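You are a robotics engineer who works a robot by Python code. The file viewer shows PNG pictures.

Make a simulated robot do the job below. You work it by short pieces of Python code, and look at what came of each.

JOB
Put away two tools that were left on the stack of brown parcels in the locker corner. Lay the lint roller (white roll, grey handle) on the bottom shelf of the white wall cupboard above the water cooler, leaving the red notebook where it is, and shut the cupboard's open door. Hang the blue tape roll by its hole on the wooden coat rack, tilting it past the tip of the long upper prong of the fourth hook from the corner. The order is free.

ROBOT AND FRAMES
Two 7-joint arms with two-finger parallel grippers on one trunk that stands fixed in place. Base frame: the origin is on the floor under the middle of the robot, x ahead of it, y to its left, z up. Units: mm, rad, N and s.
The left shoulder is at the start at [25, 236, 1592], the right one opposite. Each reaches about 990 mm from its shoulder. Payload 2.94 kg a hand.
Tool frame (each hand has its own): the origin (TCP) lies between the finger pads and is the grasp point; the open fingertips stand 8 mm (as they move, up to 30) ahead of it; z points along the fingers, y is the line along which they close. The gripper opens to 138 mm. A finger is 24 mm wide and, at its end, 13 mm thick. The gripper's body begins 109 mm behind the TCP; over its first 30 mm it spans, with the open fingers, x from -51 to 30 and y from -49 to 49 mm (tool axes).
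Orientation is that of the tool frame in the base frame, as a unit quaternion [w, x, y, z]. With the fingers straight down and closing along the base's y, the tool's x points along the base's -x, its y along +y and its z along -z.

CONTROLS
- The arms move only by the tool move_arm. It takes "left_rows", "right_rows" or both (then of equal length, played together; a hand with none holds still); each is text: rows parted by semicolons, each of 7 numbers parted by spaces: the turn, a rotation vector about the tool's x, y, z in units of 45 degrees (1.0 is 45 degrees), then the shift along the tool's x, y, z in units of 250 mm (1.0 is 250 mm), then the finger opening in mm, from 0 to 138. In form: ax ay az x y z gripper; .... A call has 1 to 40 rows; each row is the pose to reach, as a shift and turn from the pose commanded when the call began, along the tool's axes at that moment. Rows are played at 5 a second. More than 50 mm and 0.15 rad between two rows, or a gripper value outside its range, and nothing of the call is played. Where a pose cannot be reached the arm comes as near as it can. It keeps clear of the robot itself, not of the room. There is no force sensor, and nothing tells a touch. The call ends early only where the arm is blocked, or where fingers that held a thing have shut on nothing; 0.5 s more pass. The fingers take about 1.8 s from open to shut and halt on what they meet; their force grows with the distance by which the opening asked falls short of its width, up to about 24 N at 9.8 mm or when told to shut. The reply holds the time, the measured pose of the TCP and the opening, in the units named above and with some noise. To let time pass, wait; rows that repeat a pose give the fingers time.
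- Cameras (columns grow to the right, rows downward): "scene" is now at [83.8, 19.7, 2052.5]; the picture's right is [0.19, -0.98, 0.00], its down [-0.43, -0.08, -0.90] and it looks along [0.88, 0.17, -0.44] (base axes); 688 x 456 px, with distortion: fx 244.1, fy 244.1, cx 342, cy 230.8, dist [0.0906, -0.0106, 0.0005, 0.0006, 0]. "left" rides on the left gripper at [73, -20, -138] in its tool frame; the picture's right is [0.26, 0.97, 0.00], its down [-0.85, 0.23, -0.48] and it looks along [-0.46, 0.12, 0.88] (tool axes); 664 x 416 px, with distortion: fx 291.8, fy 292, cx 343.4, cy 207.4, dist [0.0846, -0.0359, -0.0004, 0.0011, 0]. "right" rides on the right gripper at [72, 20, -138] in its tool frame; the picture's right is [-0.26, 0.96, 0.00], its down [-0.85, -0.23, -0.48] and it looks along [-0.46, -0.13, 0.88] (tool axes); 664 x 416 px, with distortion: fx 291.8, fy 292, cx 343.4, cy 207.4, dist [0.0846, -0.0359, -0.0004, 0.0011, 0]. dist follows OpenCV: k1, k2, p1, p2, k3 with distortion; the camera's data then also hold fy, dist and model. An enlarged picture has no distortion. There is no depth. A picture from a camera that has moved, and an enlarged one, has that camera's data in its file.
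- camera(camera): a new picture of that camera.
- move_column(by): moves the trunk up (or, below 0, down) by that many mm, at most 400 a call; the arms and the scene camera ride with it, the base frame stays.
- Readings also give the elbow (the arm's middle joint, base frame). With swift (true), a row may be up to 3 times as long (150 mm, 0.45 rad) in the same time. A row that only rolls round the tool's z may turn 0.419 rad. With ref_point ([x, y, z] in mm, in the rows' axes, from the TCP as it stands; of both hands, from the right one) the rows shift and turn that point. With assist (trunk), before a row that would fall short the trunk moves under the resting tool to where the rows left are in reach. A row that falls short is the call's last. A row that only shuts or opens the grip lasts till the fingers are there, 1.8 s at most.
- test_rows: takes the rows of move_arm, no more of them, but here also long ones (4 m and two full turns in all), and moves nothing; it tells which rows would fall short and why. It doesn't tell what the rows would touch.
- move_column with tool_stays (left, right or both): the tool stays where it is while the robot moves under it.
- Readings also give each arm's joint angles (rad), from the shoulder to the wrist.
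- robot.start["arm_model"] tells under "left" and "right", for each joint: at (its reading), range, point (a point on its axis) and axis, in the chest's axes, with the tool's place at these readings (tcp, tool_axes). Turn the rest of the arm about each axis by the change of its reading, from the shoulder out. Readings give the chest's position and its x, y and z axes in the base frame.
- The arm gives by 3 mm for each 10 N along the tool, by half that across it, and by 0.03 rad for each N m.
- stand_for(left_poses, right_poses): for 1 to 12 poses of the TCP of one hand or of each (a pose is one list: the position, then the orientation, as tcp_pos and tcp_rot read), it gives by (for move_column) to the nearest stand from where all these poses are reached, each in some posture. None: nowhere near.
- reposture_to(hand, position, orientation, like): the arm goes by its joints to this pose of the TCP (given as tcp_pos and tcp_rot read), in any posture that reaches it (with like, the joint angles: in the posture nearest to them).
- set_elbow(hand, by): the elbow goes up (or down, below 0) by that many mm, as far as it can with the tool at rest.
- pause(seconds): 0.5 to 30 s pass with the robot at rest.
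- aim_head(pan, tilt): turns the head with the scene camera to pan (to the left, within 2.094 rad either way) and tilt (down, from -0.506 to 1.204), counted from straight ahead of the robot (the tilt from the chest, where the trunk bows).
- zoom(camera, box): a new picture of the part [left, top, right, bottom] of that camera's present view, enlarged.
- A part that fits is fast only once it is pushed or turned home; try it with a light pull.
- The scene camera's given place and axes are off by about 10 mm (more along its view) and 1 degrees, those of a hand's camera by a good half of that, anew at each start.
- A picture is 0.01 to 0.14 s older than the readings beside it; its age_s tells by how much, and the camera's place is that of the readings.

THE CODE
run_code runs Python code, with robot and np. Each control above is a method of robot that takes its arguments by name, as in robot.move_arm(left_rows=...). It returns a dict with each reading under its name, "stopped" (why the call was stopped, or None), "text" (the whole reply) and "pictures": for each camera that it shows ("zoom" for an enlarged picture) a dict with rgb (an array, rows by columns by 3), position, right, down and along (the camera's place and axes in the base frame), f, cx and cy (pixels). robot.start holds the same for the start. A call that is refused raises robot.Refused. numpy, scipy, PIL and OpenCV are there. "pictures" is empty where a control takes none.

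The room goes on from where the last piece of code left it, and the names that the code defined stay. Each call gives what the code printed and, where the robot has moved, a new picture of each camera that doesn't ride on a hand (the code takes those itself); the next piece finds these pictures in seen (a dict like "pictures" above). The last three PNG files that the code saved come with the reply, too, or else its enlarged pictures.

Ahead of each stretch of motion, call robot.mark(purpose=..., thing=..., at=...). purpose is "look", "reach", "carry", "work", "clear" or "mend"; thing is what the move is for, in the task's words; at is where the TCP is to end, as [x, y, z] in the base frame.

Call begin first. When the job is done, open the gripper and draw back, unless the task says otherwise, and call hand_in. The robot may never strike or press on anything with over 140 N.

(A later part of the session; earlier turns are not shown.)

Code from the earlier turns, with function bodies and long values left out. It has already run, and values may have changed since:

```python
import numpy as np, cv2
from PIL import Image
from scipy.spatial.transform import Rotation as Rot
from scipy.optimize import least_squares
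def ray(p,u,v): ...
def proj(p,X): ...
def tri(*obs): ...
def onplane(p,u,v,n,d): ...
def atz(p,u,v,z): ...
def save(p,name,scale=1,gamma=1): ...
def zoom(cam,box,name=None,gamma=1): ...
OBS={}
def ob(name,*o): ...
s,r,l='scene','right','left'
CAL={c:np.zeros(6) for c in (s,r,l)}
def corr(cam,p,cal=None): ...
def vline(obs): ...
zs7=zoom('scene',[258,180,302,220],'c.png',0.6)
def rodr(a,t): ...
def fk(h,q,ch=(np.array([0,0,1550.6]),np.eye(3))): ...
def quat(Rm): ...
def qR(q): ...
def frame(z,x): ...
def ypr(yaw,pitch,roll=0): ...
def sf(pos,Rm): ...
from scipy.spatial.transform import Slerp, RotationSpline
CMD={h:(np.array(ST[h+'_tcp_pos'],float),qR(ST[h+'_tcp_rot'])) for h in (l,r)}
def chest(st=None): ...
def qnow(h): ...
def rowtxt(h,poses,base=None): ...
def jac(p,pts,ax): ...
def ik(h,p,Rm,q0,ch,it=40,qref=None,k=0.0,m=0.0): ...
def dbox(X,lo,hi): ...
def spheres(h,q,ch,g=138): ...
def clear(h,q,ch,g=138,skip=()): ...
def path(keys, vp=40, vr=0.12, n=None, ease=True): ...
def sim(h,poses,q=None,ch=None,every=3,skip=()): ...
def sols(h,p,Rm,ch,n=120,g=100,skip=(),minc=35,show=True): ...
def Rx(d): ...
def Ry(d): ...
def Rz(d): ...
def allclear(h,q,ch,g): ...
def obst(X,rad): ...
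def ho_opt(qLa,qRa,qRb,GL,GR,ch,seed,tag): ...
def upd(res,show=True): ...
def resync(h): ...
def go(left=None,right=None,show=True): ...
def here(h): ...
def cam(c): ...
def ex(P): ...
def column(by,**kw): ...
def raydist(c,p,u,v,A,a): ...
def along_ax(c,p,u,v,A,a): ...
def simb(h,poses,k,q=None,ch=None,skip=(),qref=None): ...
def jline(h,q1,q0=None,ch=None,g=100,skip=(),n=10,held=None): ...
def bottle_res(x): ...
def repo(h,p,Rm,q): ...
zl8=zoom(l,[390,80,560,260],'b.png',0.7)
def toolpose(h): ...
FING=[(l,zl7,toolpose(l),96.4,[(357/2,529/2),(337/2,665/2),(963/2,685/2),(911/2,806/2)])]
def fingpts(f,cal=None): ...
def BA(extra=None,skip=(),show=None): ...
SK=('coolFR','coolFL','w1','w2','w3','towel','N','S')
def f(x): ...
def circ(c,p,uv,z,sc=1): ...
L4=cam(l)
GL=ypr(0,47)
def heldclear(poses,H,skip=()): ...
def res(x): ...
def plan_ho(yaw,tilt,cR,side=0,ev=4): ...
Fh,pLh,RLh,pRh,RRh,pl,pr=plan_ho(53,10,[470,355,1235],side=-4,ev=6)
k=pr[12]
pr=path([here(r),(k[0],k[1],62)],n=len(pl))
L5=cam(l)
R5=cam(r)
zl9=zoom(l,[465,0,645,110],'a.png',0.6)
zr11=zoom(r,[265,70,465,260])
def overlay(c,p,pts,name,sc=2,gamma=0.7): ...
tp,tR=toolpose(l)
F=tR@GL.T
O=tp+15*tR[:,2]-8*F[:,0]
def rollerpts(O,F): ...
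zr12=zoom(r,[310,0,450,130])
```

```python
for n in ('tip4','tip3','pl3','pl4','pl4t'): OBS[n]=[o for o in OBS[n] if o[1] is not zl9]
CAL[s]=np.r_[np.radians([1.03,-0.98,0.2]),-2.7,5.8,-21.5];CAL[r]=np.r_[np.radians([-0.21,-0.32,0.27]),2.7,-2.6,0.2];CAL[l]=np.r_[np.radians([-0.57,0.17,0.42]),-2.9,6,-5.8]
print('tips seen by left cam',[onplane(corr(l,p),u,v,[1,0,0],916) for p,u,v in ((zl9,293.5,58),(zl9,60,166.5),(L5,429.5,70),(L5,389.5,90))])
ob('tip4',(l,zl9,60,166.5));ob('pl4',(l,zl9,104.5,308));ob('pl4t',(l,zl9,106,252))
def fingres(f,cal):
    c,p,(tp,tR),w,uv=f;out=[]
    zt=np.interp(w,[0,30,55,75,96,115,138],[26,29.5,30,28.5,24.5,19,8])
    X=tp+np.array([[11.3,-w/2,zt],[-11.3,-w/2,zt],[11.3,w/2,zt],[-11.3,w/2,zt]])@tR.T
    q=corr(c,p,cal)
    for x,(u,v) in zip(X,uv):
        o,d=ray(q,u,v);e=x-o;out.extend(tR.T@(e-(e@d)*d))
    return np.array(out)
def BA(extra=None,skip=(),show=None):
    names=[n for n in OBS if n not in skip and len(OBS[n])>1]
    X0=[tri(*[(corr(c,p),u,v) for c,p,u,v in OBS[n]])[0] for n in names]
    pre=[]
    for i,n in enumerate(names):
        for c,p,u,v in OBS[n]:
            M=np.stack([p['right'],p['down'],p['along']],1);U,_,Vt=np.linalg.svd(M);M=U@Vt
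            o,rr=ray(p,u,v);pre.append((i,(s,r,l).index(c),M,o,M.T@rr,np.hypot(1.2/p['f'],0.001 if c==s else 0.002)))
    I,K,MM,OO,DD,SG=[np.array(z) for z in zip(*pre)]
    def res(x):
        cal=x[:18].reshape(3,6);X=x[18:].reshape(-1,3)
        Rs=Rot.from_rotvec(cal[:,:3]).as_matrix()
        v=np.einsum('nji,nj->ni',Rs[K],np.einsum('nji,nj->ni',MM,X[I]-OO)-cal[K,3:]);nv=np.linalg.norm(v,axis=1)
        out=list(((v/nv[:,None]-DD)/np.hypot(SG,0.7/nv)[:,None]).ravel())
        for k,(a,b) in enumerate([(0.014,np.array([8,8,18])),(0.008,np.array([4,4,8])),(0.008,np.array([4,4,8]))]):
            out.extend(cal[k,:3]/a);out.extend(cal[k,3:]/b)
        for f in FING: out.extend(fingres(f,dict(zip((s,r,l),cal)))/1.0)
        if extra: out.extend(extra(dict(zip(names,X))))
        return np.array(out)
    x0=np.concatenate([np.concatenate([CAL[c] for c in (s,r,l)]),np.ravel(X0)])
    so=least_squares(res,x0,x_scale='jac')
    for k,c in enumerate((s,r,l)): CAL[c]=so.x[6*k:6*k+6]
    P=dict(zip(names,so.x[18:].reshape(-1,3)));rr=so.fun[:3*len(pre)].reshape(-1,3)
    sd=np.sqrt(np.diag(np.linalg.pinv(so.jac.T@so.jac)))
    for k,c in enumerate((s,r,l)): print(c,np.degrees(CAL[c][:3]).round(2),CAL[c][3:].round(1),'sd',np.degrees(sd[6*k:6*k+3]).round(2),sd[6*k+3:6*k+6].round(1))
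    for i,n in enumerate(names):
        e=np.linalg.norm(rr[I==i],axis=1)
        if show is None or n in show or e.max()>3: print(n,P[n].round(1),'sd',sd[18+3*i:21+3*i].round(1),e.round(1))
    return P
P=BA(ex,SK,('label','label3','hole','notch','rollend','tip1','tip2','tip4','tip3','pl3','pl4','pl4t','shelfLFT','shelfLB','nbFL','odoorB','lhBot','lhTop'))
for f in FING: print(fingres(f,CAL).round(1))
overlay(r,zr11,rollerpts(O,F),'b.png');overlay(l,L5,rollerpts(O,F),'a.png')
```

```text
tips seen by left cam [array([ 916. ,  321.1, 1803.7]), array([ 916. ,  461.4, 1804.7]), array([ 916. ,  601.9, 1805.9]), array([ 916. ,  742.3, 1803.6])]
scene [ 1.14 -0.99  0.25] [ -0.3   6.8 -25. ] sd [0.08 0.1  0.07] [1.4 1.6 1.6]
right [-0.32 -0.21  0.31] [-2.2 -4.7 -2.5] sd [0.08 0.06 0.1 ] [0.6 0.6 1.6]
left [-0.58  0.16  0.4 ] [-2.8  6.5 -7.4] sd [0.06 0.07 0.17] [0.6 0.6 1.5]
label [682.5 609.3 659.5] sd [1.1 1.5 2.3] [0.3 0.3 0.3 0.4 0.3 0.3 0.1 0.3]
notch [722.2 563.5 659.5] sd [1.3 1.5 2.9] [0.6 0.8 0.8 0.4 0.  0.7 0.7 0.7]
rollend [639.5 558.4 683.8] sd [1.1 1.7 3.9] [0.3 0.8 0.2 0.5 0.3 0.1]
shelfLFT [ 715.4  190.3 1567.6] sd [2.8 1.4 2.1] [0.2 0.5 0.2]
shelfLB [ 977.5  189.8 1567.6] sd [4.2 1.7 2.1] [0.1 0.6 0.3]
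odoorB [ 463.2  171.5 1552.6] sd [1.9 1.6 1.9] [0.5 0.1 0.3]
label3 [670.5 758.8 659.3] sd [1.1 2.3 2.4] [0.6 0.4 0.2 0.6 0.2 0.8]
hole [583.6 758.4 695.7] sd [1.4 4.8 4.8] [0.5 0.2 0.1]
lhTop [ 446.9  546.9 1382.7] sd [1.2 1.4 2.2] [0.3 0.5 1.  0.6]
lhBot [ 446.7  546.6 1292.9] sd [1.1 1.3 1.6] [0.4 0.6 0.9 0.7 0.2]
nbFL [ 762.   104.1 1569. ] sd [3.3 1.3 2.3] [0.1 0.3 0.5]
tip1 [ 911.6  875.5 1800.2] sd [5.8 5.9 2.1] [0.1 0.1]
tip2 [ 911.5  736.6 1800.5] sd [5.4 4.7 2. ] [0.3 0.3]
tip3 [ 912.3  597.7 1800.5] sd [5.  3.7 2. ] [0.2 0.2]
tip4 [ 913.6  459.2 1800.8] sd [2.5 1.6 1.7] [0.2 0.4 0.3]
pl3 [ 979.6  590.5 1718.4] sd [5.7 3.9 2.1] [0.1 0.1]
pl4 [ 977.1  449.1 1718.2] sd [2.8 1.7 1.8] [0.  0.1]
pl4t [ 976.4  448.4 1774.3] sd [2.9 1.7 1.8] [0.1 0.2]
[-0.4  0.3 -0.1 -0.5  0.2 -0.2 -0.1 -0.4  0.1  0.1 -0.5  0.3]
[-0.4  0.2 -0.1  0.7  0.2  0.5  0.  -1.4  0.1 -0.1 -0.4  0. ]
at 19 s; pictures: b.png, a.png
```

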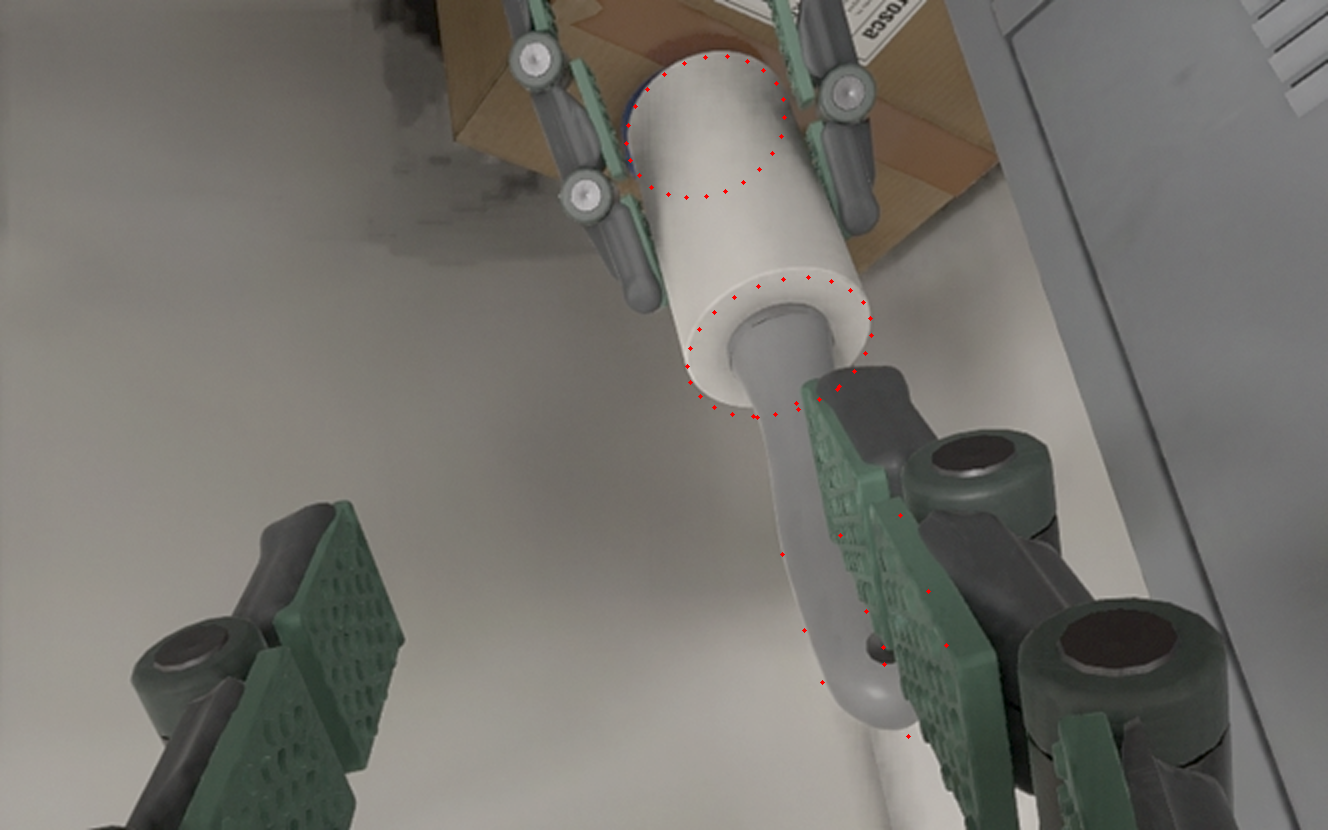

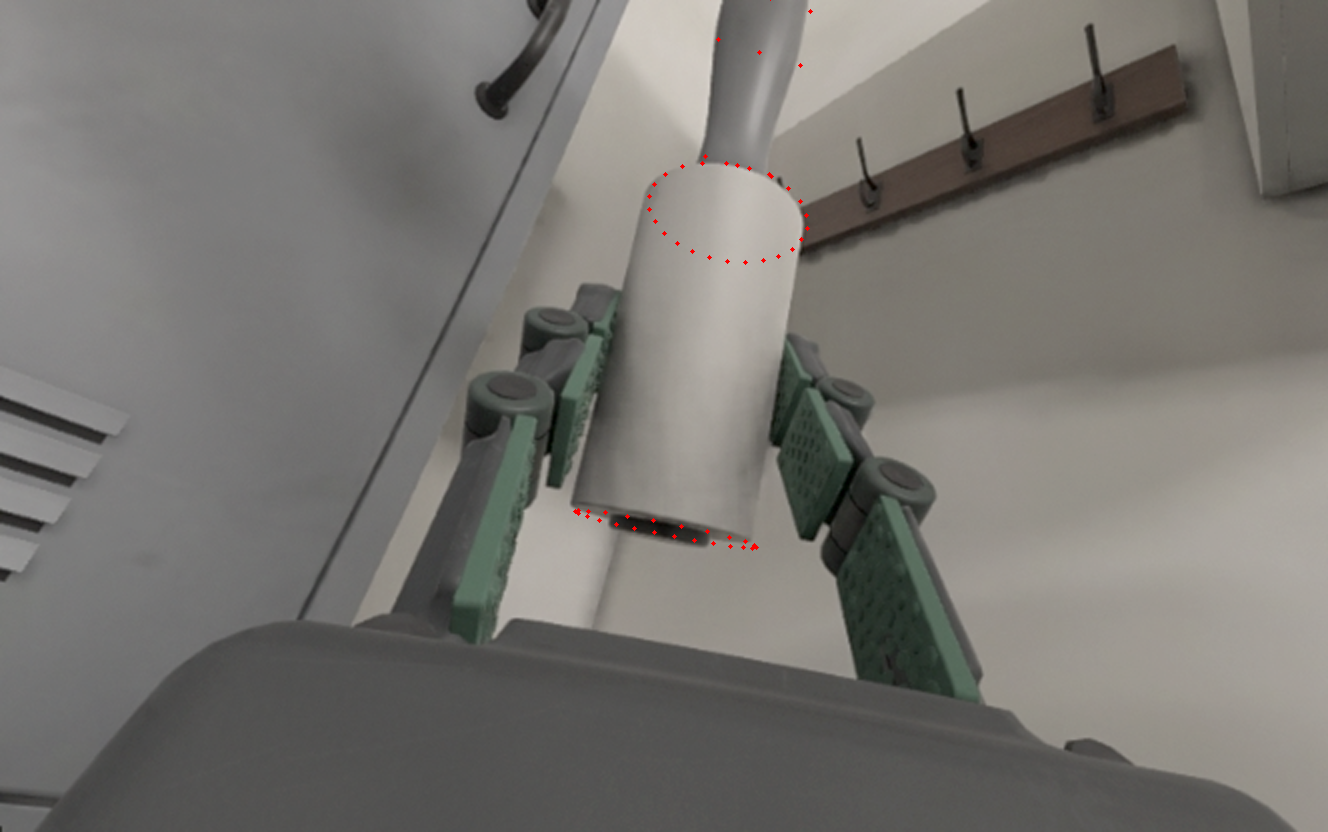

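```python
pR=42;GRr=ypr(180,pR,0);RRh=F@GRr;cR=O+F@[146,0,1.5];pRh=cR-22.5*RRh[:,2]
pr=path([here(r),(pRh-48*RRh[:,2],RRh,60),(pRh,RRh,54)],vp=32);pr+=[(pRh,RRh,10)]
sim(r,pr,every=2)
for p,Rm,g in pr: print((F.T@(p+30*Rm[:,2]-O)).round(1))
robot.mark(purpose='reach',thing='lint roller (its handle, to pass it to the right hand)',at=pRh.round().tolist())
go(None,pr)
R6=cam(r);overlay(r,R6,rollerpts(O,F),'b.png');L6=cam(l);overlay(l,L6,rollerpts(O,F),'a.png')
```

```text
0 [ 407.  229. 1287.] [ 2.25  0.54 -0.99  1.96  1.62 -1.42  1.21] err 0.000 elb [ 382. -227. 1402.] [(94, 'bottle', 'elbow'), (122, 'door', 'wrist')]
2 [ 418.  276. 1284.] [ 2.22  0.48 -1.06  1.97  1.38 -1.3   1.24] err 0.000 elb [ 391. -208. 1388.] [(76, 'bottle', 'elbow'), (132, 'door', 'wrist')]
4 [ 443.  326. 1267.] [ 2.2   0.38 -1.13  1.87  1.24 -1.22  1.22] err 0.000 elb [ 397. -173. 1369.] [(53, 'bottle', 'elbow'), (126, 'door', 'wrist')]
6 [ 458.  341. 1247.] [ 2.17  0.34 -1.17  1.83  1.19 -1.18  1.22] err 0.000 elb [ 402. -161. 1355.] [(43, 'bottle', 'elbow'), (124, 'handle', 'finger')]
7 [ 458.  341. 1247.] [ 2.17  0.34 -1.17  1.83  1.19 -1.18  1.22] err 0.000 elb [ 402. -161. 1355.] [(43, 'bottle', 'elbow'), (129, 'door', 'wrist')]
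[195.3 -30.  114.1]
[193.3 -21.4  95.6]
[188.3 -10.2  66.6]
[180.   -2.1  38.3]
[164.4   1.5  13.9]
[148.6   0.9   1.9]
[140.4   0.   -3.5]
[140.4  -0.   -3.5]
time: 21.7
left_tcp_pos: [487.2, 360.9, 1086.1]
left_tcp_rot: [-0.411, 0.268, 0.177, 0.853]
left_width: 51.0
left_joint angles: [0.15, 0.504, -0.468, 2.21, 1.15, 1.395, 1.3]
left_elbow: [106.9, 416.1, 815.3]
right_tcp_pos: [457.7, 343.1, 1245.5]
right_tcp_rot: [0.408, -0.417, 0.796, 0.165]
right_width: 30.5
right_joint angles: [2.171, 0.337, -1.169, 1.824, 1.187, -1.187, 1.215]
right_elbow: [400.9, -159.5, 1357.0]
right joints allow a turn about the tool's z of: [2.443, -4.363]
trunk travel left (down, up): [-322.0, 412.0]
chest position: [39.0, 0.0, 1150.1]
chest axes: [[0.9945, 0.0, -0.1051], [0.0, 1.0, -0.0004], [0.1051, 0.0004, 0.9945]]
head pan, tilt: [0.187, 0.45]
right err [-0.   2.1 -1.2] [-0.05 -0.35 -0.08] chest [39.0, 0.0, 1150.1]
at 22 s; pictures: scene, b.png, a.png
```

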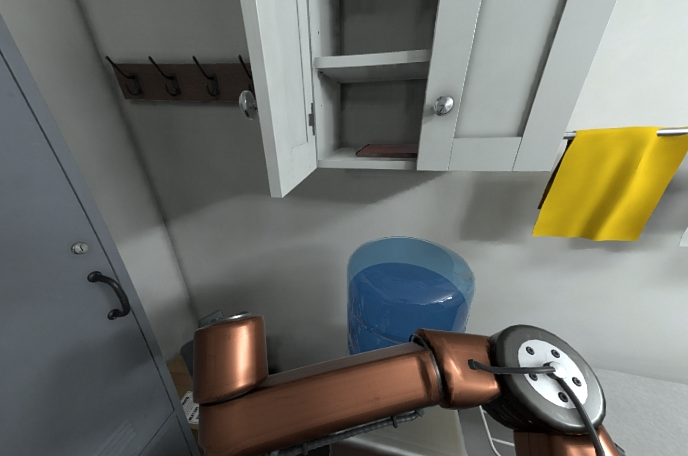

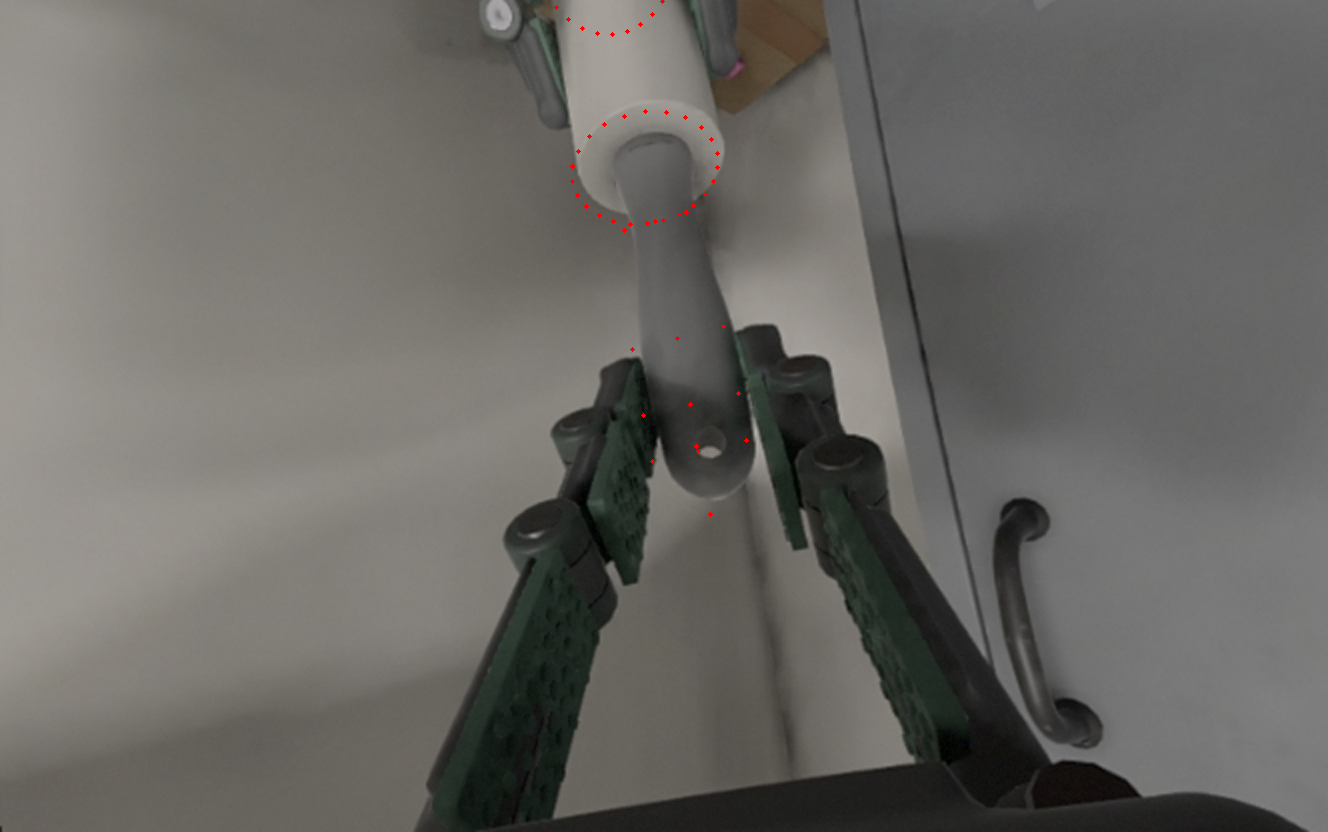

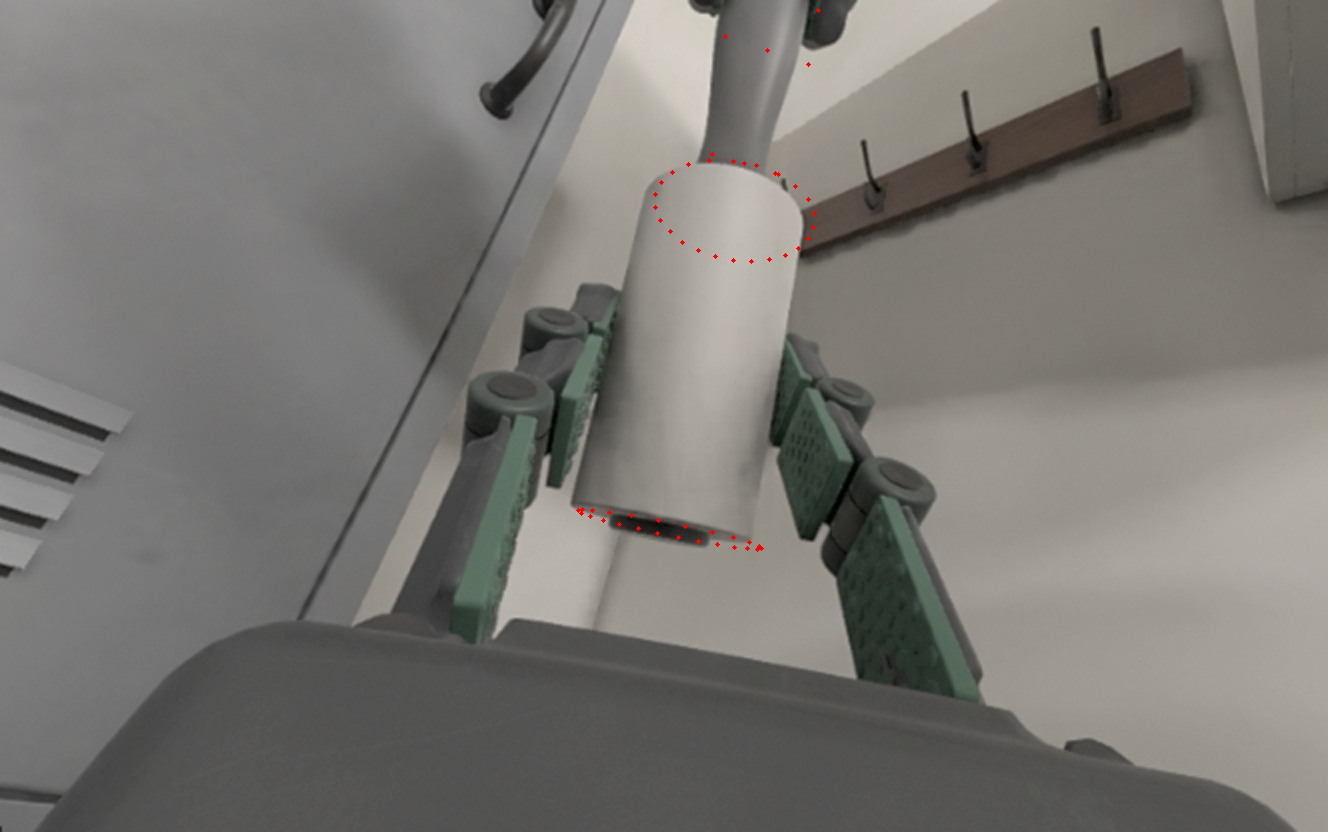

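```python
zr13=zoom(r,[230,0,440,270]);save(zr13,'a.png',2,0.6)
zl10=zoom(l,[310,0,450,110]);save(zl10,'b.png',2,0.6)
tp,tR=toolpose(l);F=tR@GL.T;O=tp+15*tR[:,2]-8*F[:,0]
tp2,tR2=toolpose(r)
for y in (-15.2,15.2):
    for x in (12,-12): print((F.T@(tp2+tR2@[x,y,29.5]-O)).round(1))
print(np.degrees(Rot.from_matrix((F@GRr).T@tR2).as_rotvec()))
```

```text
[130.8 -15.3   4.3]
[147.  -15.3 -13.4]
[131.   15.1   4.4]
[147.1  15.1 -13.4]
[-0.22323666 -0.28320517  0.13120962]
at 22 s; pictures: a.png, b.png
```

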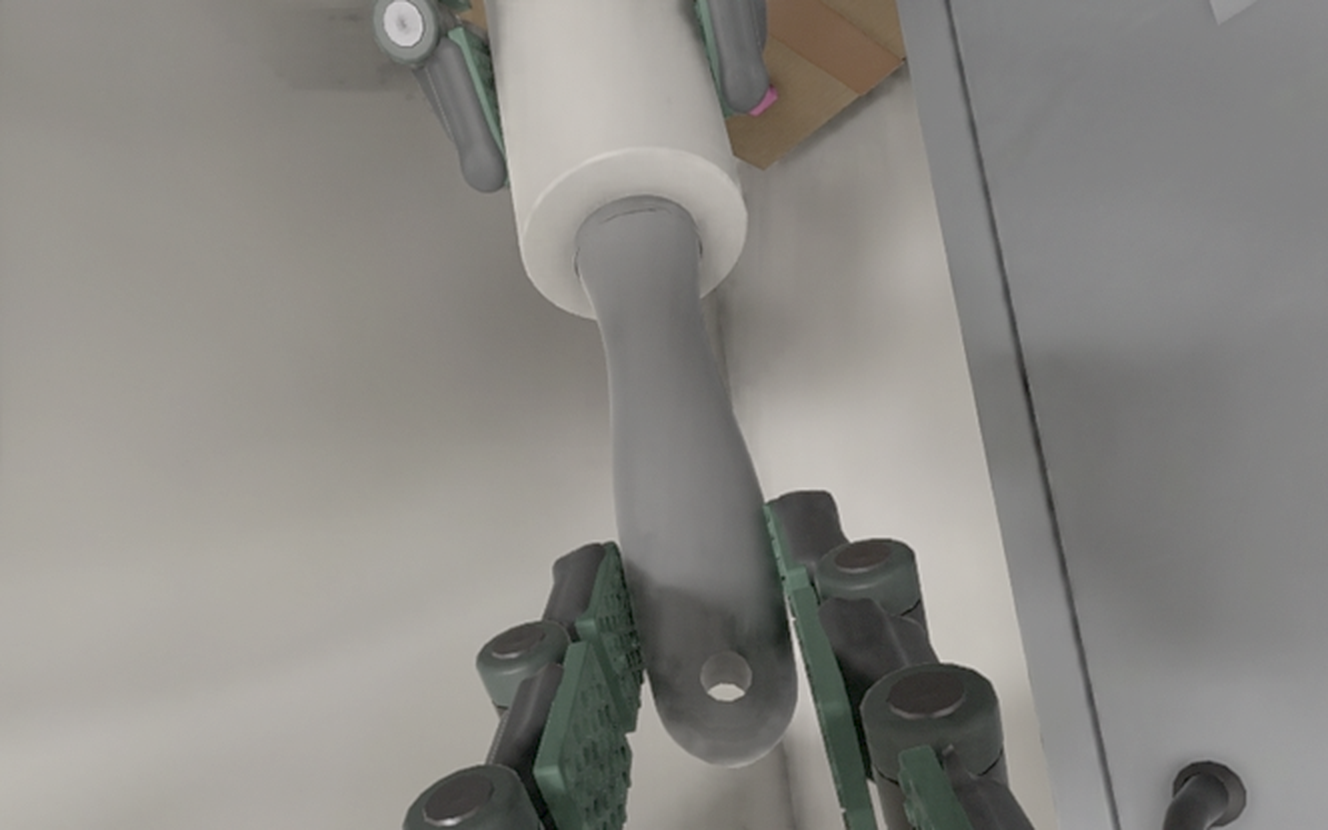

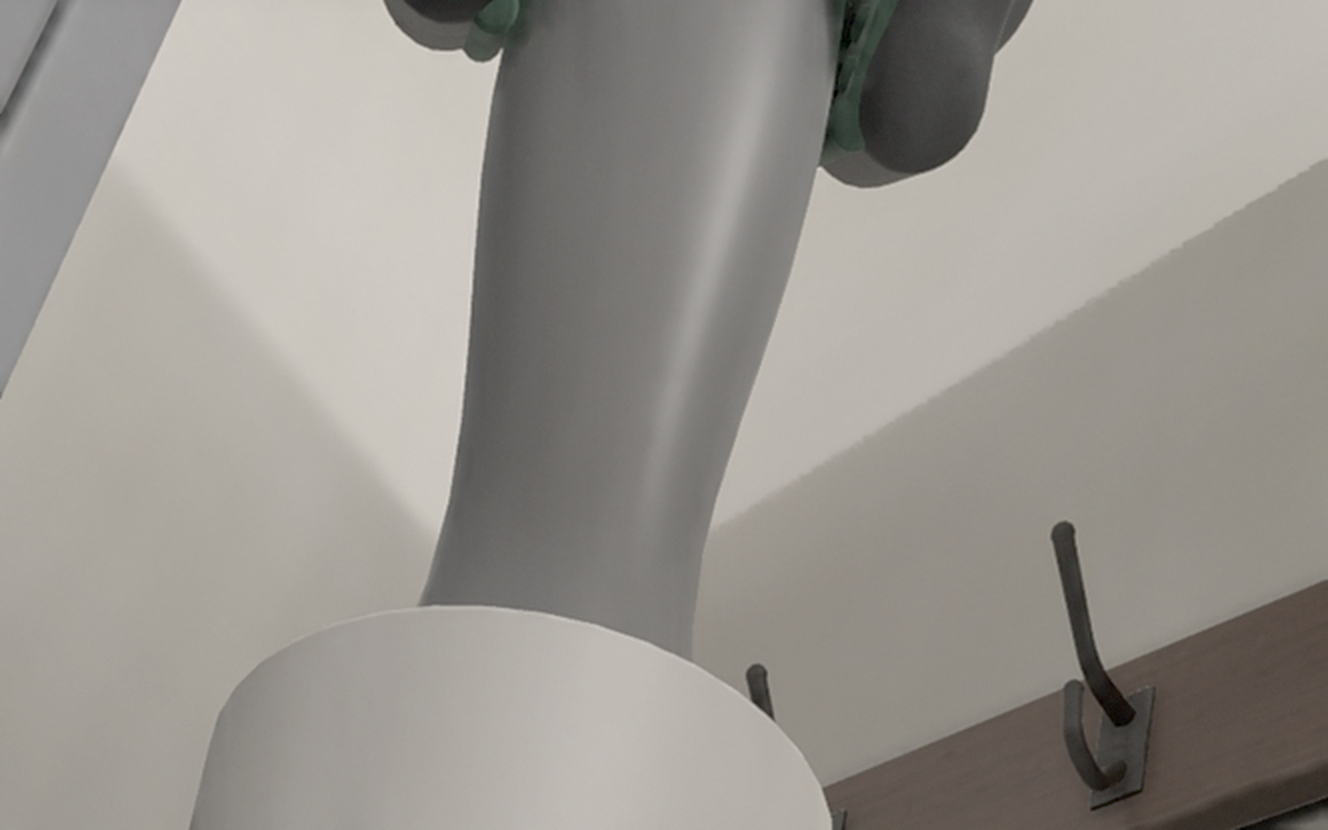

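```python
Y=459.2
q=corr(s,zs7)
for n,(u,v) in dict(root=(367,193),bend=(337,219),mid=(305,178),tip=(277,135),apex=(278,120),ltip=(327,287),lmid=(334,325),lbot=(350,340),lback=(368,318),lroot=(374,264)).items(): print(n,onplane(q,u,v,[0,1,0],Y))
print({k:P[k].round(1) for k in ('root3','bend3','ltip3','lbot3','ltip4')})
print('tape',circ(l,zl8,[(569,280),(690,160),(860,335),(740,459),(620,400),(812,220)],659.5+23.5,2),'tab',atz(corr(l,zl8),785/2,122/2,680))
CT=np.array([765.3,682.6,671.3]);pT=63;Rt=ypr(75,pT);TT=CT-17.5*Rt[:,2]
HR=np.array([[*(tR2.T@(O+F[:,0]*t-tp2)),26 if t<60 else 15] for t in (165,120,80,40,10,-20)])
lp,lR,_=here(l);dz=130
k1=(lp,lR,78);k2=(lp-70*F[:,0]-8*lR[:,2],lR,92)
kend=(TT-105*Rt[:,2]+[0,0,dz],Rt,138)
sl=Slerp([0,1],Rot.from_matrix([lR,Rt]))
k3=([570,450,965],sl(0.17).as_matrix(),115);k4=([680,545,925],sl(0.55).as_matrix(),138)
pl=[k1]+path([k1,k2,k3,k4,kend],vr=0.135,vp=42);n=len(pl);print(n)
rw=(np.array([365,-40,1285]),ypr(35,58,180),10)
pr=[here(r)]*4+path([here(r),([400,200,1285],Slerp([0,1],Rot.from_matrix([CMD[r][1],rw[1]]))(0.4).as_matrix(),10),rw],n=n-4)
qa=sim(l,pl,every=2);qb=sim(r,pr,every=3);print(heldclear(pr,HR)[::2])
def pair(pl,pr,H=None,ch=None,qa=None,qb=None):
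    ch=ch or chest();qa=qnow(l) if qa is None else qa;qb=qnow(r) if qb is None else qb;dd=[]
    for (p,Rm,g),(p2,R2,g2) in zip(pl,pr):
        qa,_=ik(l,np.array(p),Rm,qa,ch);qb,_=ik(r,np.array(p2),R2,qb,ch);X,rad,nm=spheres(l,qa,ch,g);X2,rad2,_=spheres(r,qb,ch,g2)
        if H is not None: X2=np.vstack([X2,p2+H[:,:3]@R2.T]);rad2=np.r_[rad2,H[:,3]]
        dd.append(round((np.linalg.norm(X[:,None]-X2[None],axis=2)-rad[:,None]-rad2[None]).min()))
    return dd
print(pair(pl,pr,HR))
CHt=(np.array([85,0,1020.]),Ry(13))
qa2,e=ik(l,kend[0]-[0,0,dz],Rt,qa,CHt);qb2,e2=ik(r,rw[0]-[0,0,dz],rw[1],qb,CHt);print(qa2.round(2),e,qb2.round(2),allclear(r,qb2,CHt,30)[0].round(),heldclear([(rw[0]-[0,0,dz],rw[1],0)],HR))
qa3=sim(l,path([(kend[0]-[0,0,dz],Rt,138),(TT,Rt,138)]),qa2,CHt,skip=('parcels',))
print(robot.test_rows(left_rows=rowtxt(l,pl),right_rows=rowtxt(r,pr))['text'])
```

```text
root [ 976.6  459.2 1761.3]
bend [ 950.1  459.2 1759.5]
mid [ 929.6  459.2 1780.8]
tip [ 913.2  459.2 1800.8]
apex [ 915.3  459.2 1805.5]
ltip [ 935.9  459.2 1738.6]
lmid [ 937.6  459.2 1723.5]
lbot [ 948.7  459.2 1713.9]
lback [ 965.3  459.2 1716.6]
lroot [ 975.5  459.2 1734.3]
{'root3': array([ 973.8,  599. , 1761. ]), 'bend3': array([ 953. ,  601.1, 1759.5]), 'ltip3': array([ 937. ,  599.5, 1737.2]), 'lbot3': array([ 955.9,  602.1, 1713.1]), 'ltip4': array([ 939.5,  460.8, 1737.3])}
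tape (array([766.1, 683.4,  37.9]), np.float64(0.2)) tab [767.9 743.2 680. ]
21
0 [ 488.  361. 1086.] [ 0.14  0.51 -0.47  2.21  1.15  1.39  1.3 ] err 0.000 elb [108. 417. 815.] [(58, 'locker', 'upper'), (60, 'cooler', 'wrist')]
2 [ 490.  361. 1045.] [ 0.13  0.5  -0.5   2.11  1.1   1.45  1.39] err 0.000 elb [101. 412. 812.] [(61, 'cooler', 'wrist'), (63, 'locker', 'upper')]
4 [521. 390. 986.] [ 0.16  0.47 -0.48  1.95  1.18  1.51  1.5 ] err 0.000 elb [112. 401. 809.] [(53, 'cooler', 'fore'), (74, 'locker', 'upper')]
6 [570. 450. 965.] [ 0.2   0.44 -0.33  1.94  1.47  1.43  1.47] err 0.000 elb [133. 396. 810.] [(49, 'locker', 'finger'), (62, 'cooler', 'fore')]
8 [613. 488. 947.] [ 0.28  0.4  -0.18  1.93  1.77  1.38  1.34] err 0.000 elb [163. 383. 812.] [(46, 'locker', 'finger'), (84, 'cooler', 'fore')]
10 [649. 518. 934.] [ 0.38  0.37 -0.03  1.89  2.06  1.39  1.18] err 0.000 elb [201. 373. 821.] [(56, 'locker', 'finger'), (98, 'cooler', 'wrist')]
12 [681. 546. 925.] [0.51 0.37 0.13 1.81 2.31 1.45 1.01] err 0.000 elb [247. 368. 841.] [(74, 'locker', 'finger'), (126, 'cooler', 'wrist')]
14 [707. 573. 918.] [0.65 0.39 0.28 1.65 2.51 1.53 0.87] err 0.000 elb [295. 369. 874.] [(96, 'locker', 'fore'), (180, 'cooler', 'wrist')]
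16 [729. 598. 914.] [0.82 0.44 0.41 1.43 2.63 1.62 0.77] err 0.000 elb [342. 376. 922.] [(58, 'locker', 'fore'), (185, 'handle', 'fore')]
18 [745. 619. 911.] [1.01 0.52 0.54 1.09 2.7  1.67 0.7 ] err 0.000 elb [383. 389. 991.] [(31, 'locker', 'fore'), (168, 'wall', 'finger')]
20 [751. 629. 910.] [1.13 0.59 0.6  0.86 2.7  1.66 0.68] err 0.000 elb [ 400.  400. 1038.] [(18, 'locker', 'fore'), (159, 'handle', 'fore')]
0 [ 458.  341. 1247.] [ 2.17  0.34 -1.16  1.83  1.19 -1.19  1.22] err 0.000 elb [ 403. -161. 1354.] [(42, 'bottle', 'elbow'), (129, 'door', 'wrist')]
3 [ 458.  341. 1247.] [ 2.17  0.34 -1.16  1.83  1.19 -1.19  1.22] err 0.000 elb [ 403. -161. 1354.] [(42, 'bottle', 'elbow'), (129, 'door', 'wrist')]
6 [ 435.  296. 1264.] [ 2.2   0.43 -1.1   1.94  1.3  -1.28  1.26] err 0.000 elb [ 398. -191. 1374.] [(61, 'bottle', 'elbow'), (130, 'door', 'wrist')]
9 [ 406.  224. 1283.] [ 2.22  0.57 -1.    2.08  1.48 -1.39  1.32] err 0.000 elb [ 387. -241. 1396.] [(96, 'bottle', 'elbow'), (147, 'door', 'body')]
12 [ 388.  146. 1285.] [ 2.2   0.73 -0.91  2.21  1.66 -1.46  1.37] err 0.000 elb [ 376. -300. 1402.] [(119, 'bottle', 'body'), (175, 'door', 'body')]
15 [ 374.   67. 1285.] [ 2.18  0.9  -0.82  2.3   1.85 -1.52  1.37] err 0.000 elb [ 357. -363. 1400.] [(108, 'bottle', 'finger'), (215, 'door', 'body')]
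18 [ 366.  -13. 1285.] [ 2.13  1.09 -0.72  2.36  2.05 -1.58  1.33] err 0.000 elb [ 327. -429. 1389.] [(102, 'bottle', 'finger'), (257, 'door', 'body')]
20 [ 365.  -40. 1285.] [ 2.11  1.15 -0.69  2.37  2.1  -1.6   1.3 ] err 0.000 elb [ 314. -450. 1383.] [(104, 'bottle', 'finger'), (273, 'door', 'body')]
[(127, 'handle'), (127, 'handle'), (134, 'handle'), (170, 'handle'), (178, 'cooler'), (151, 'bottle'), (126, 'bottle'), (109, 'bottle'), (101, 'bottle'), (98, 'bottle'), (97, 'bottle')]
[11, 9, 17, 46, 76, 103, 88, 95, 103, 95, 105, 132, 170, 211, 217, 222, 232, 247, 267, 282, 289]
[1.09 0.6  0.61 1.16 2.77 1.82 0.63] 1.8531637102020502e-05 [ 2.29  1.15 -0.61  2.41  2.2  -1.64  1.42] [553. 523. 778. 743. 214. 395. 332. 401. 569. 316. 102. 110. -22.] [(94, 'cooler')]
0 [752. 634. 770.] [1.08 0.6  0.61 1.13 2.77 1.79 0.63] err 0.000 elb [418. 409. 853.] [(17, 'locker', 'fore'), (160, 'wall', 'finger')]
3 [762. 670. 697.] [1.07 0.62 0.67 0.91 2.77 1.56 0.66] err 0.000 elb [413. 418. 853.] [(3, 'locker', 'fore'), (150, 'wall', 'finger')]
4 [763. 675. 687.] [1.07 0.62 0.68 0.87 2.77 1.52 0.66] err 0.000 elb [413. 420. 855.] [(1, 'locker', 'elbow'), (149, 'wall', 'finger')]
every row is in reach
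at 22 s; pictures: scene
```

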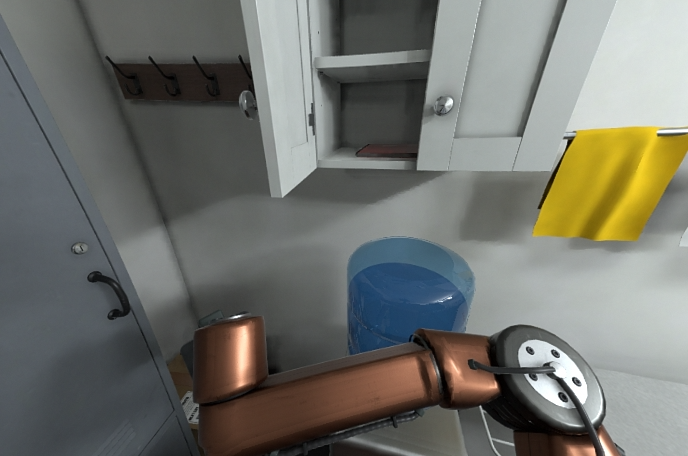

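```python
CT=np.array([765.8,683.2,671.3]);dz=140;CHt=(np.array([88,0,1010.]),Ry(13.5))
for pT,psi in ((56,88),(60,88),(60,100)):
    Rt=ypr(psi,pT);TT=CT-18*Rt[:,2]
    for q3 in (0.8,1.2,1.6):
        q,e=ik(l,TT,Rt,np.array([1.3,0.35,q3,1.0,3.4-q3,1.3,0.6]),CHt);print(pT,psi,q.round(2),round(e,3),clear(l,q,CHt,138,('parcels',)))
pT=58;Rt=ypr(90,pT);TT=CT-18*Rt[:,2]
def hangpose(c,tilt,roll):
    # tape frame: z = axis toward gripper, x = direction the tool leans to
    Ft=Ry(tilt)@Rx(-roll)@Ry(-90);Rm=Ft@ypr(0,pT);return np.array(c)-18*Rm[:,2],Rm
for roll in (0,25,45,60):
  for up in (0,12):
    chh=(np.array([0,0,1550.6+up]),np.eye(3))
    keys=[(*hangpose(c,t,roll),90) for c,t in (([800,459,1800],35),([885,459,1815],35),([925,459,1775],25),([950,459,1740],10),([961,459,1729],3))]
    q,e=ik(l,*keys[0][:2],np.array([1.0,0.35,0.4,1.5,2.3,0.9,0.5]),chh);print('roll',roll,up,q.round(2),keys[-1][1][:,2].round(2))
    sim(l,path(keys),q,chh,every=20,skip=('wall',))
```

```text
56 88 [1.18 0.5  0.86 0.89 2.35 1.48 0.83] 0.0 [(56, 'locker', 'fore'), (139, 'wall', 'finger')]
56 88 [1.29 0.39 1.17 0.94 2.05 1.36 0.71] 0.0 [(84, 'locker', 'fore'), (125, 'cooler', 'upper')]
56 88 [1.42 0.34 1.47 0.97 1.77 1.2  0.64] 0.0 [(95, 'cooler', 'upper'), (103, 'locker', 'fore')]
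60 88 [1.21 0.53 0.89 0.82 2.37 1.49 0.81] 0.0 [(48, 'locker', 'elbow'), (139, 'wall', 'finger')]
60 88 [1.31 0.44 1.2  0.88 2.07 1.39 0.7 ] 0.0 [(74, 'locker', 'fore'), (135, 'cooler', 'upper')]
60 88 [1.44 0.39 1.5  0.91 1.79 1.24 0.63] 0.0 [(94, 'locker', 'fore'), (109, 'cooler', 'upper')]
60 100 [1.39 0.67 0.97 0.38 2.16 1.42 1.16] 0.0 [(46, 'locker', 'elbow'), (132, 'wall', 'finger')]
60 100 [1.42 0.6  1.23 0.48 1.9  1.38 1.09] 0.0 [(64, 'locker', 'elbow'), (132, 'wall', 'finger')]
60 100 [1.48 0.57 1.47 0.51 1.65 1.32 1.06] 0.0 [(77, 'locker', 'elbow'), (132, 'wall', 'finger')]
roll 0 0 [ 1.84  0.09  1.66  1.53  2.83  1.32 -1.28] [0.87 0.   0.48]
0 [ 793.  459. 1805.] [ 1.84  0.11  1.66  1.48  2.82  1.29 -1.27] err 0.000 elb [ 401.  173. 1658.] [(-34, 'door', 'elbow'), (-26, 'knob', 'elbow')]
9 [ 945.  459. 1720.] [ 1.55  0.63  2.57  0.03  2.86  0.5  -1.97] err 0.295 elb [ 389.  384. 1581.] [(79, 'locker', 'fore'), (110, 'door', 'elbow')]
roll 0 12 [ 1.86  0.08  1.71  1.55  2.83  1.31 -1.33] [0.87 0.   0.48]
0 [ 793.  459. 1805.] [ 1.86  0.09  1.71  1.5   2.82  1.28 -1.32] err 0.000 elb [ 399.  166. 1672.] [(-33, 'door', 'elbow'), (-25, 'knob', 'elbow')]
9 [ 945.  459. 1720.] [ 1.54  0.63  2.57  0.03  2.86  0.51 -1.97] err 0.306 elb [ 389.  385. 1588.] [(78, 'locker', 'fore'), (109, 'knob', 'elbow')]
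roll 25 0 [ 1.55  0.09  1.16  1.56  2.85  1.25 -0.43] [0.87 0.22 0.44]
0 [ 793.  455. 1806.] [ 1.56  0.1   1.16  1.51  2.84  1.22 -0.42] err 0.000 elb [ 414.  197. 1567.] [(-39, 'door', 'elbow'), (-15, 'knob', 'elbow')]
9 [ 945.  455. 1721.] [ 1.24  0.75 -0.38  0.89  2.43  0.35  1.94] err 0.000 elb [ 373.  415. 1532.] [(57, 'locker', 'elbow'), (91, 'handle', 'upper')]
roll 25 12 [ 1.56  0.05  1.22  1.58  2.84  1.23 -0.48] [0.87 0.22 0.44]
0 [ 793.  455. 1806.] [ 1.57  0.07  1.22  1.53  2.83  1.2  -0.47] err 0.000 elb [ 413.  184. 1579.] [(-43, 'door', 'elbow'), (-27, 'knob', 'elbow')]
9 [ 945.  455. 1721.] [ 1.6   0.57  2.57  0.03  2.86  0.2  -1.54] err 0.362 elb [ 398.  358. 1603.] [(74, 'knob', 'elbow'), (79, 'door', 'elbow')]
roll 45 0 [1.38 0.31 0.68 1.48 2.84 1.38 0.36] [0.87 0.37 0.33]
0 [ 794.  452. 1808.] [1.4  0.32 0.68 1.43 2.83 1.35 0.37] err 0.000 elb [ 414.  281. 1539.] [(12, 'door', 'upper'), (38, 'knob', 'elbow')]
9 [ 945.  452. 1723.] [1.26 0.34 0.64 0.85 2.78 0.19 0.85] err 0.000 elb [ 404.  302. 1491.] [(45, 'door', 'elbow'), (75, 'cupb', 'wrist')]
roll 45 12 [1.35 0.3  0.68 1.5  2.85 1.38 0.36] [0.87 0.37 0.33]
0 [ 794.  452. 1808.] [1.38 0.31 0.68 1.45 2.84 1.35 0.37] err 0.000 elb [ 413.  280. 1540.] [(12, 'door', 'upper'), (38, 'knob', 'elbow')]
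9 [ 945.  452. 1723.] [1.24 0.33 0.64 0.86 2.77 0.18 0.86] err 0.000 elb [ 402.  302. 1495.] [(44, 'door', 'elbow'), (75, 'cupb', 'wrist')]
roll 60 0 [1.49 0.25 0.73 1.42 2.59 1.41 0.58] [0.86 0.46 0.22]
0 [ 796.  451. 1809.] [1.51 0.26 0.73 1.36 2.59 1.38 0.6 ] err 0.000 elb [ 417.  249. 1572.] [(-13, 'door', 'upper'), (-5, 'knob', 'elbow')]
9 [ 946.  451. 1725.] [1.36 0.24 0.84 0.9  2.52 0.32 1.08] err 0.000 elb [ 412.  261. 1512.] [(-1, 'door', 'elbow'), (52, 'cupb', 'wrist')]
roll 60 12 [1.46 0.24 0.73 1.44 2.6  1.41 0.58] [0.86 0.46 0.22]
0 [ 796.  451. 1809.] [1.48 0.25 0.73 1.39 2.6  1.38 0.59] err 0.000 elb [ 417.  248. 1572.] [(-14, 'door', 'upper'), (-6, 'knob', 'elbow')]
9 [ 946.  451. 1725.] [1.34 0.23 0.84 0.91 2.53 0.31 1.08] err 0.000 elb [ 411.  259. 1515.] [(-3, 'door', 'elbow'), (52, 'cupb', 'wrist')]
at 22 s; pictures: none, as the robot has not moved
```

```python
pT=60;Rt=ypr(88,pT);TT=CT-18*Rt[:,2]
sl=Slerp([0,1],Rot.from_matrix([lR,Rt]))
k1=(lp,lR,78);k2=(lp-72*F[:,0]-8*lR[:,2],lR,90)
k3=([575,435,975],sl(0.17).as_matrix(),105);k4=([690,520,960],sl(0.52).as_matrix(),138)
pl=[k1]+path([k1,k2,k3,k4],vr=0.135,vp=40);n=len(pl);print(n)
rw=(np.array([375,-135,1265]),ypr(38,66,180),10)
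pr=[here(r)]*4+path([here(r),([398,190,1275],Slerp([0,1],Rot.from_matrix([CMD[r][1],rw[1]]))(0.35).as_matrix(),10),rw],vp=47)
if len(pr)>n: pl=[k1]+path([k1,k2,k3,k4],vr=0.135,vp=40,n=len(pr)-1)
else: pr=[here(r)]*4+path([here(r),([398,190,1275],Slerp([0,1],Rot.from_matrix([CMD[r][1],rw[1]]))(0.35).as_matrix(),10),rw],n=n-4)
qa=sim(l,pl,every=2);qb=sim(r,pr,every=3);print(heldclear(pr,HR)[::2]);dd=pair(pl,pr,HR);print(dd)
qa2,e=ik(l,np.array(k4[0])-[0,0,dz],k4[1],qa,CHt);qb2,e2=ik(r,rw[0]-[0,0,dz],rw[1],qb,CHt);print(qa2.round(2),clear(l,qa2,CHt),qb2.round(2),allclear(r,qb2,CHt,30)[0].round(),heldclear([(rw[0]-[0,0,dz],rw[1],0)],HR))
t=robot.test_rows(left_rows=rowtxt(l,pl),right_rows=rowtxt(r,pr))['text'];print(t)
if 'every row' in t and min(dd[4:])>40:
    robot.mark(purpose='reach',thing='blue tape roll',at=TT.round().tolist())
    go(pl,pr)
    R7=cam(r);save(R7,'a.png',2,0.7)
```

```text
14
0 [ 488.  361. 1086.] [ 0.14  0.51 -0.47  2.21  1.15  1.39  1.3 ] err 0.000 elb [108. 417. 815.] [(58, 'locker', 'upper'), (60, 'cooler', 'wrist')]
2 [ 489.  361. 1057.] [ 0.13  0.5  -0.5   2.15  1.11  1.43  1.36] err 0.000 elb [102. 414. 813.] [(61, 'cooler', 'wrist'), (61, 'locker', 'upper')]
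4 [ 501.  366. 1002.] [ 0.14  0.48 -0.53  1.98  1.08  1.52  1.48] err 0.000 elb [105. 404. 809.] [(54, 'cooler', 'wrist'), (71, 'locker', 'upper')]
6 [540. 403. 983.] [ 0.19  0.44 -0.44  1.93  1.26  1.5   1.49] err 0.000 elb [127. 391. 806.] [(40, 'cooler', 'fore'), (84, 'locker', 'upper')]
8 [580. 439. 974.] [ 0.26  0.4  -0.32  1.91  1.46  1.46  1.44] err 0.000 elb [155. 377. 807.] [(41, 'cooler', 'fore'), (68, 'locker', 'finger')]
10 [617. 469. 967.] [ 0.34  0.35 -0.21  1.88  1.66  1.44  1.36] err 0.000 elb [187. 362. 812.] [(57, 'cooler', 'fore'), (66, 'locker', 'finger')]
12 [649. 493. 963.] [ 0.44  0.32 -0.09  1.84  1.84  1.44  1.25] err 0.000 elb [223. 348. 822.] [(71, 'cooler', 'wrist'), (78, 'locker', 'finger')]
14 [677. 513. 960.] [0.55 0.29 0.03 1.78 2.   1.47 1.14] err 0.000 elb [261. 336. 839.] [(81, 'cooler', 'wrist'), (91, 'locker', 'finger')]
16 [690. 520. 960.] [0.61 0.29 0.09 1.74 2.07 1.5  1.09] err 0.000 elb [281. 330. 850.] [(90, 'cooler', 'wrist'), (98, 'locker', 'finger')]
0 [ 458.  341. 1247.] [ 2.17  0.34 -1.16  1.83  1.19 -1.19  1.22] err 0.000 elb [ 403. -161. 1354.] [(42, 'bottle', 'elbow'), (129, 'door', 'wrist')]
3 [ 458.  341. 1247.] [ 2.17  0.34 -1.16  1.83  1.19 -1.19  1.22] err 0.000 elb [ 403. -161. 1354.] [(42, 'bottle', 'elbow'), (129, 'door', 'wrist')]
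6 [ 419.  263. 1267.] [ 2.2   0.5  -1.06  2.01  1.39 -1.32  1.27] err 0.000 elb [ 396. -215. 1381.] [(73, 'bottle', 'elbow'), (137, 'door', 'wrist')]
9 [ 391.  133. 1275.] [ 2.17  0.76 -0.9   2.22  1.71 -1.45  1.29] err 0.000 elb [ 380. -315. 1393.] [(106, 'bottle', 'body'), (180, 'door', 'body')]
12 [ 379.   -1. 1273.] [ 2.09  1.06 -0.74  2.33  2.03 -1.55  1.2 ] err 0.000 elb [ 340. -423. 1377.] [(88, 'bottle', 'finger'), (246, 'door', 'body')]
15 [ 375. -120. 1266.] [ 1.98  1.35 -0.63  2.34  2.26 -1.65  1.02] err 0.000 elb [ 277. -511. 1348.] [(113, 'bottle', 'finger'), (318, 'cooler', 'finger')]
16 [ 375. -135. 1265.] [ 1.96  1.39 -0.62  2.34  2.28 -1.67  0.99] err 0.000 elb [ 267. -520. 1344.] [(120, 'bottle', 'finger'), (316, 'cooler', 'finger')]
[(127, 'handle'), (127, 'handle'), (139, 'handle'), (178, 'cooler'), (139, 'bottle'), (101, 'bottle'), (87, 'bottle'), (93, 'bottle'), (107, 'bottle')]
[11, 9, 12, 27, 53, 92, 98, 110, 137, 145, 172, 213, 263, 317, 359, 381, 393]
[0.62 0.31 0.12 1.93 2.09 1.54 1.03] [(87, 'cooler', 'wrist'), (98, 'locker', 'finger')] [ 2.13  1.42 -0.51  2.4   2.41 -1.7   1.11] [645. 604. 822. 794. 182. 378. 387. 454. 597. 303. 120. 114.  49.] [(96, 'cooler')]
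every row is in reach
time: 26.4
left_tcp_pos: [690.3, 521.4, 958.1]
left_tcp_rot: [-0.335, 0.558, 0.49, 0.579]
left_width: 136.1
left_joint angles: [0.611, 0.281, 0.093, 1.73, 2.063, 1.494, 1.094]
left_elbow: [279.0, 331.5, 848.5]
right_tcp_pos: [374.8, -132.7, 1262.3]
right_tcp_rot: [0.198, -0.32, 0.924, 0.066]
right_width: 30.5
right_joint angles: [1.967, 1.389, -0.628, 2.353, 2.272, -1.655, 0.99]
right_elbow: [265.5, -518.8, 1344.1]
left joints allow a turn about the tool's z of: [4.712, -2.094]
right joints allow a turn about the tool's z of: [2.094, -4.189]
trunk travel left (down, up): [-322.0, 412.0]
chest position: [39.1, -0.2, 1150.0]
chest axes: [[0.9944, 0.0, -0.1053], [0.0, 1.0, -0.0002], [0.1053, 0.0002, 0.9944]]
head pan, tilt: [0.187, 0.45]
left err [ 0.3  1.4 -1.9] [0.19 0.08 0.1 ] chest [39.1, -0.2, 1150.0]
right err [-0.2  2.3 -2.7] [-0.16 -0.24  0.15] chest [39.1, -0.2, 1150.0]
at 26 s; pictures: scene, a.png
```

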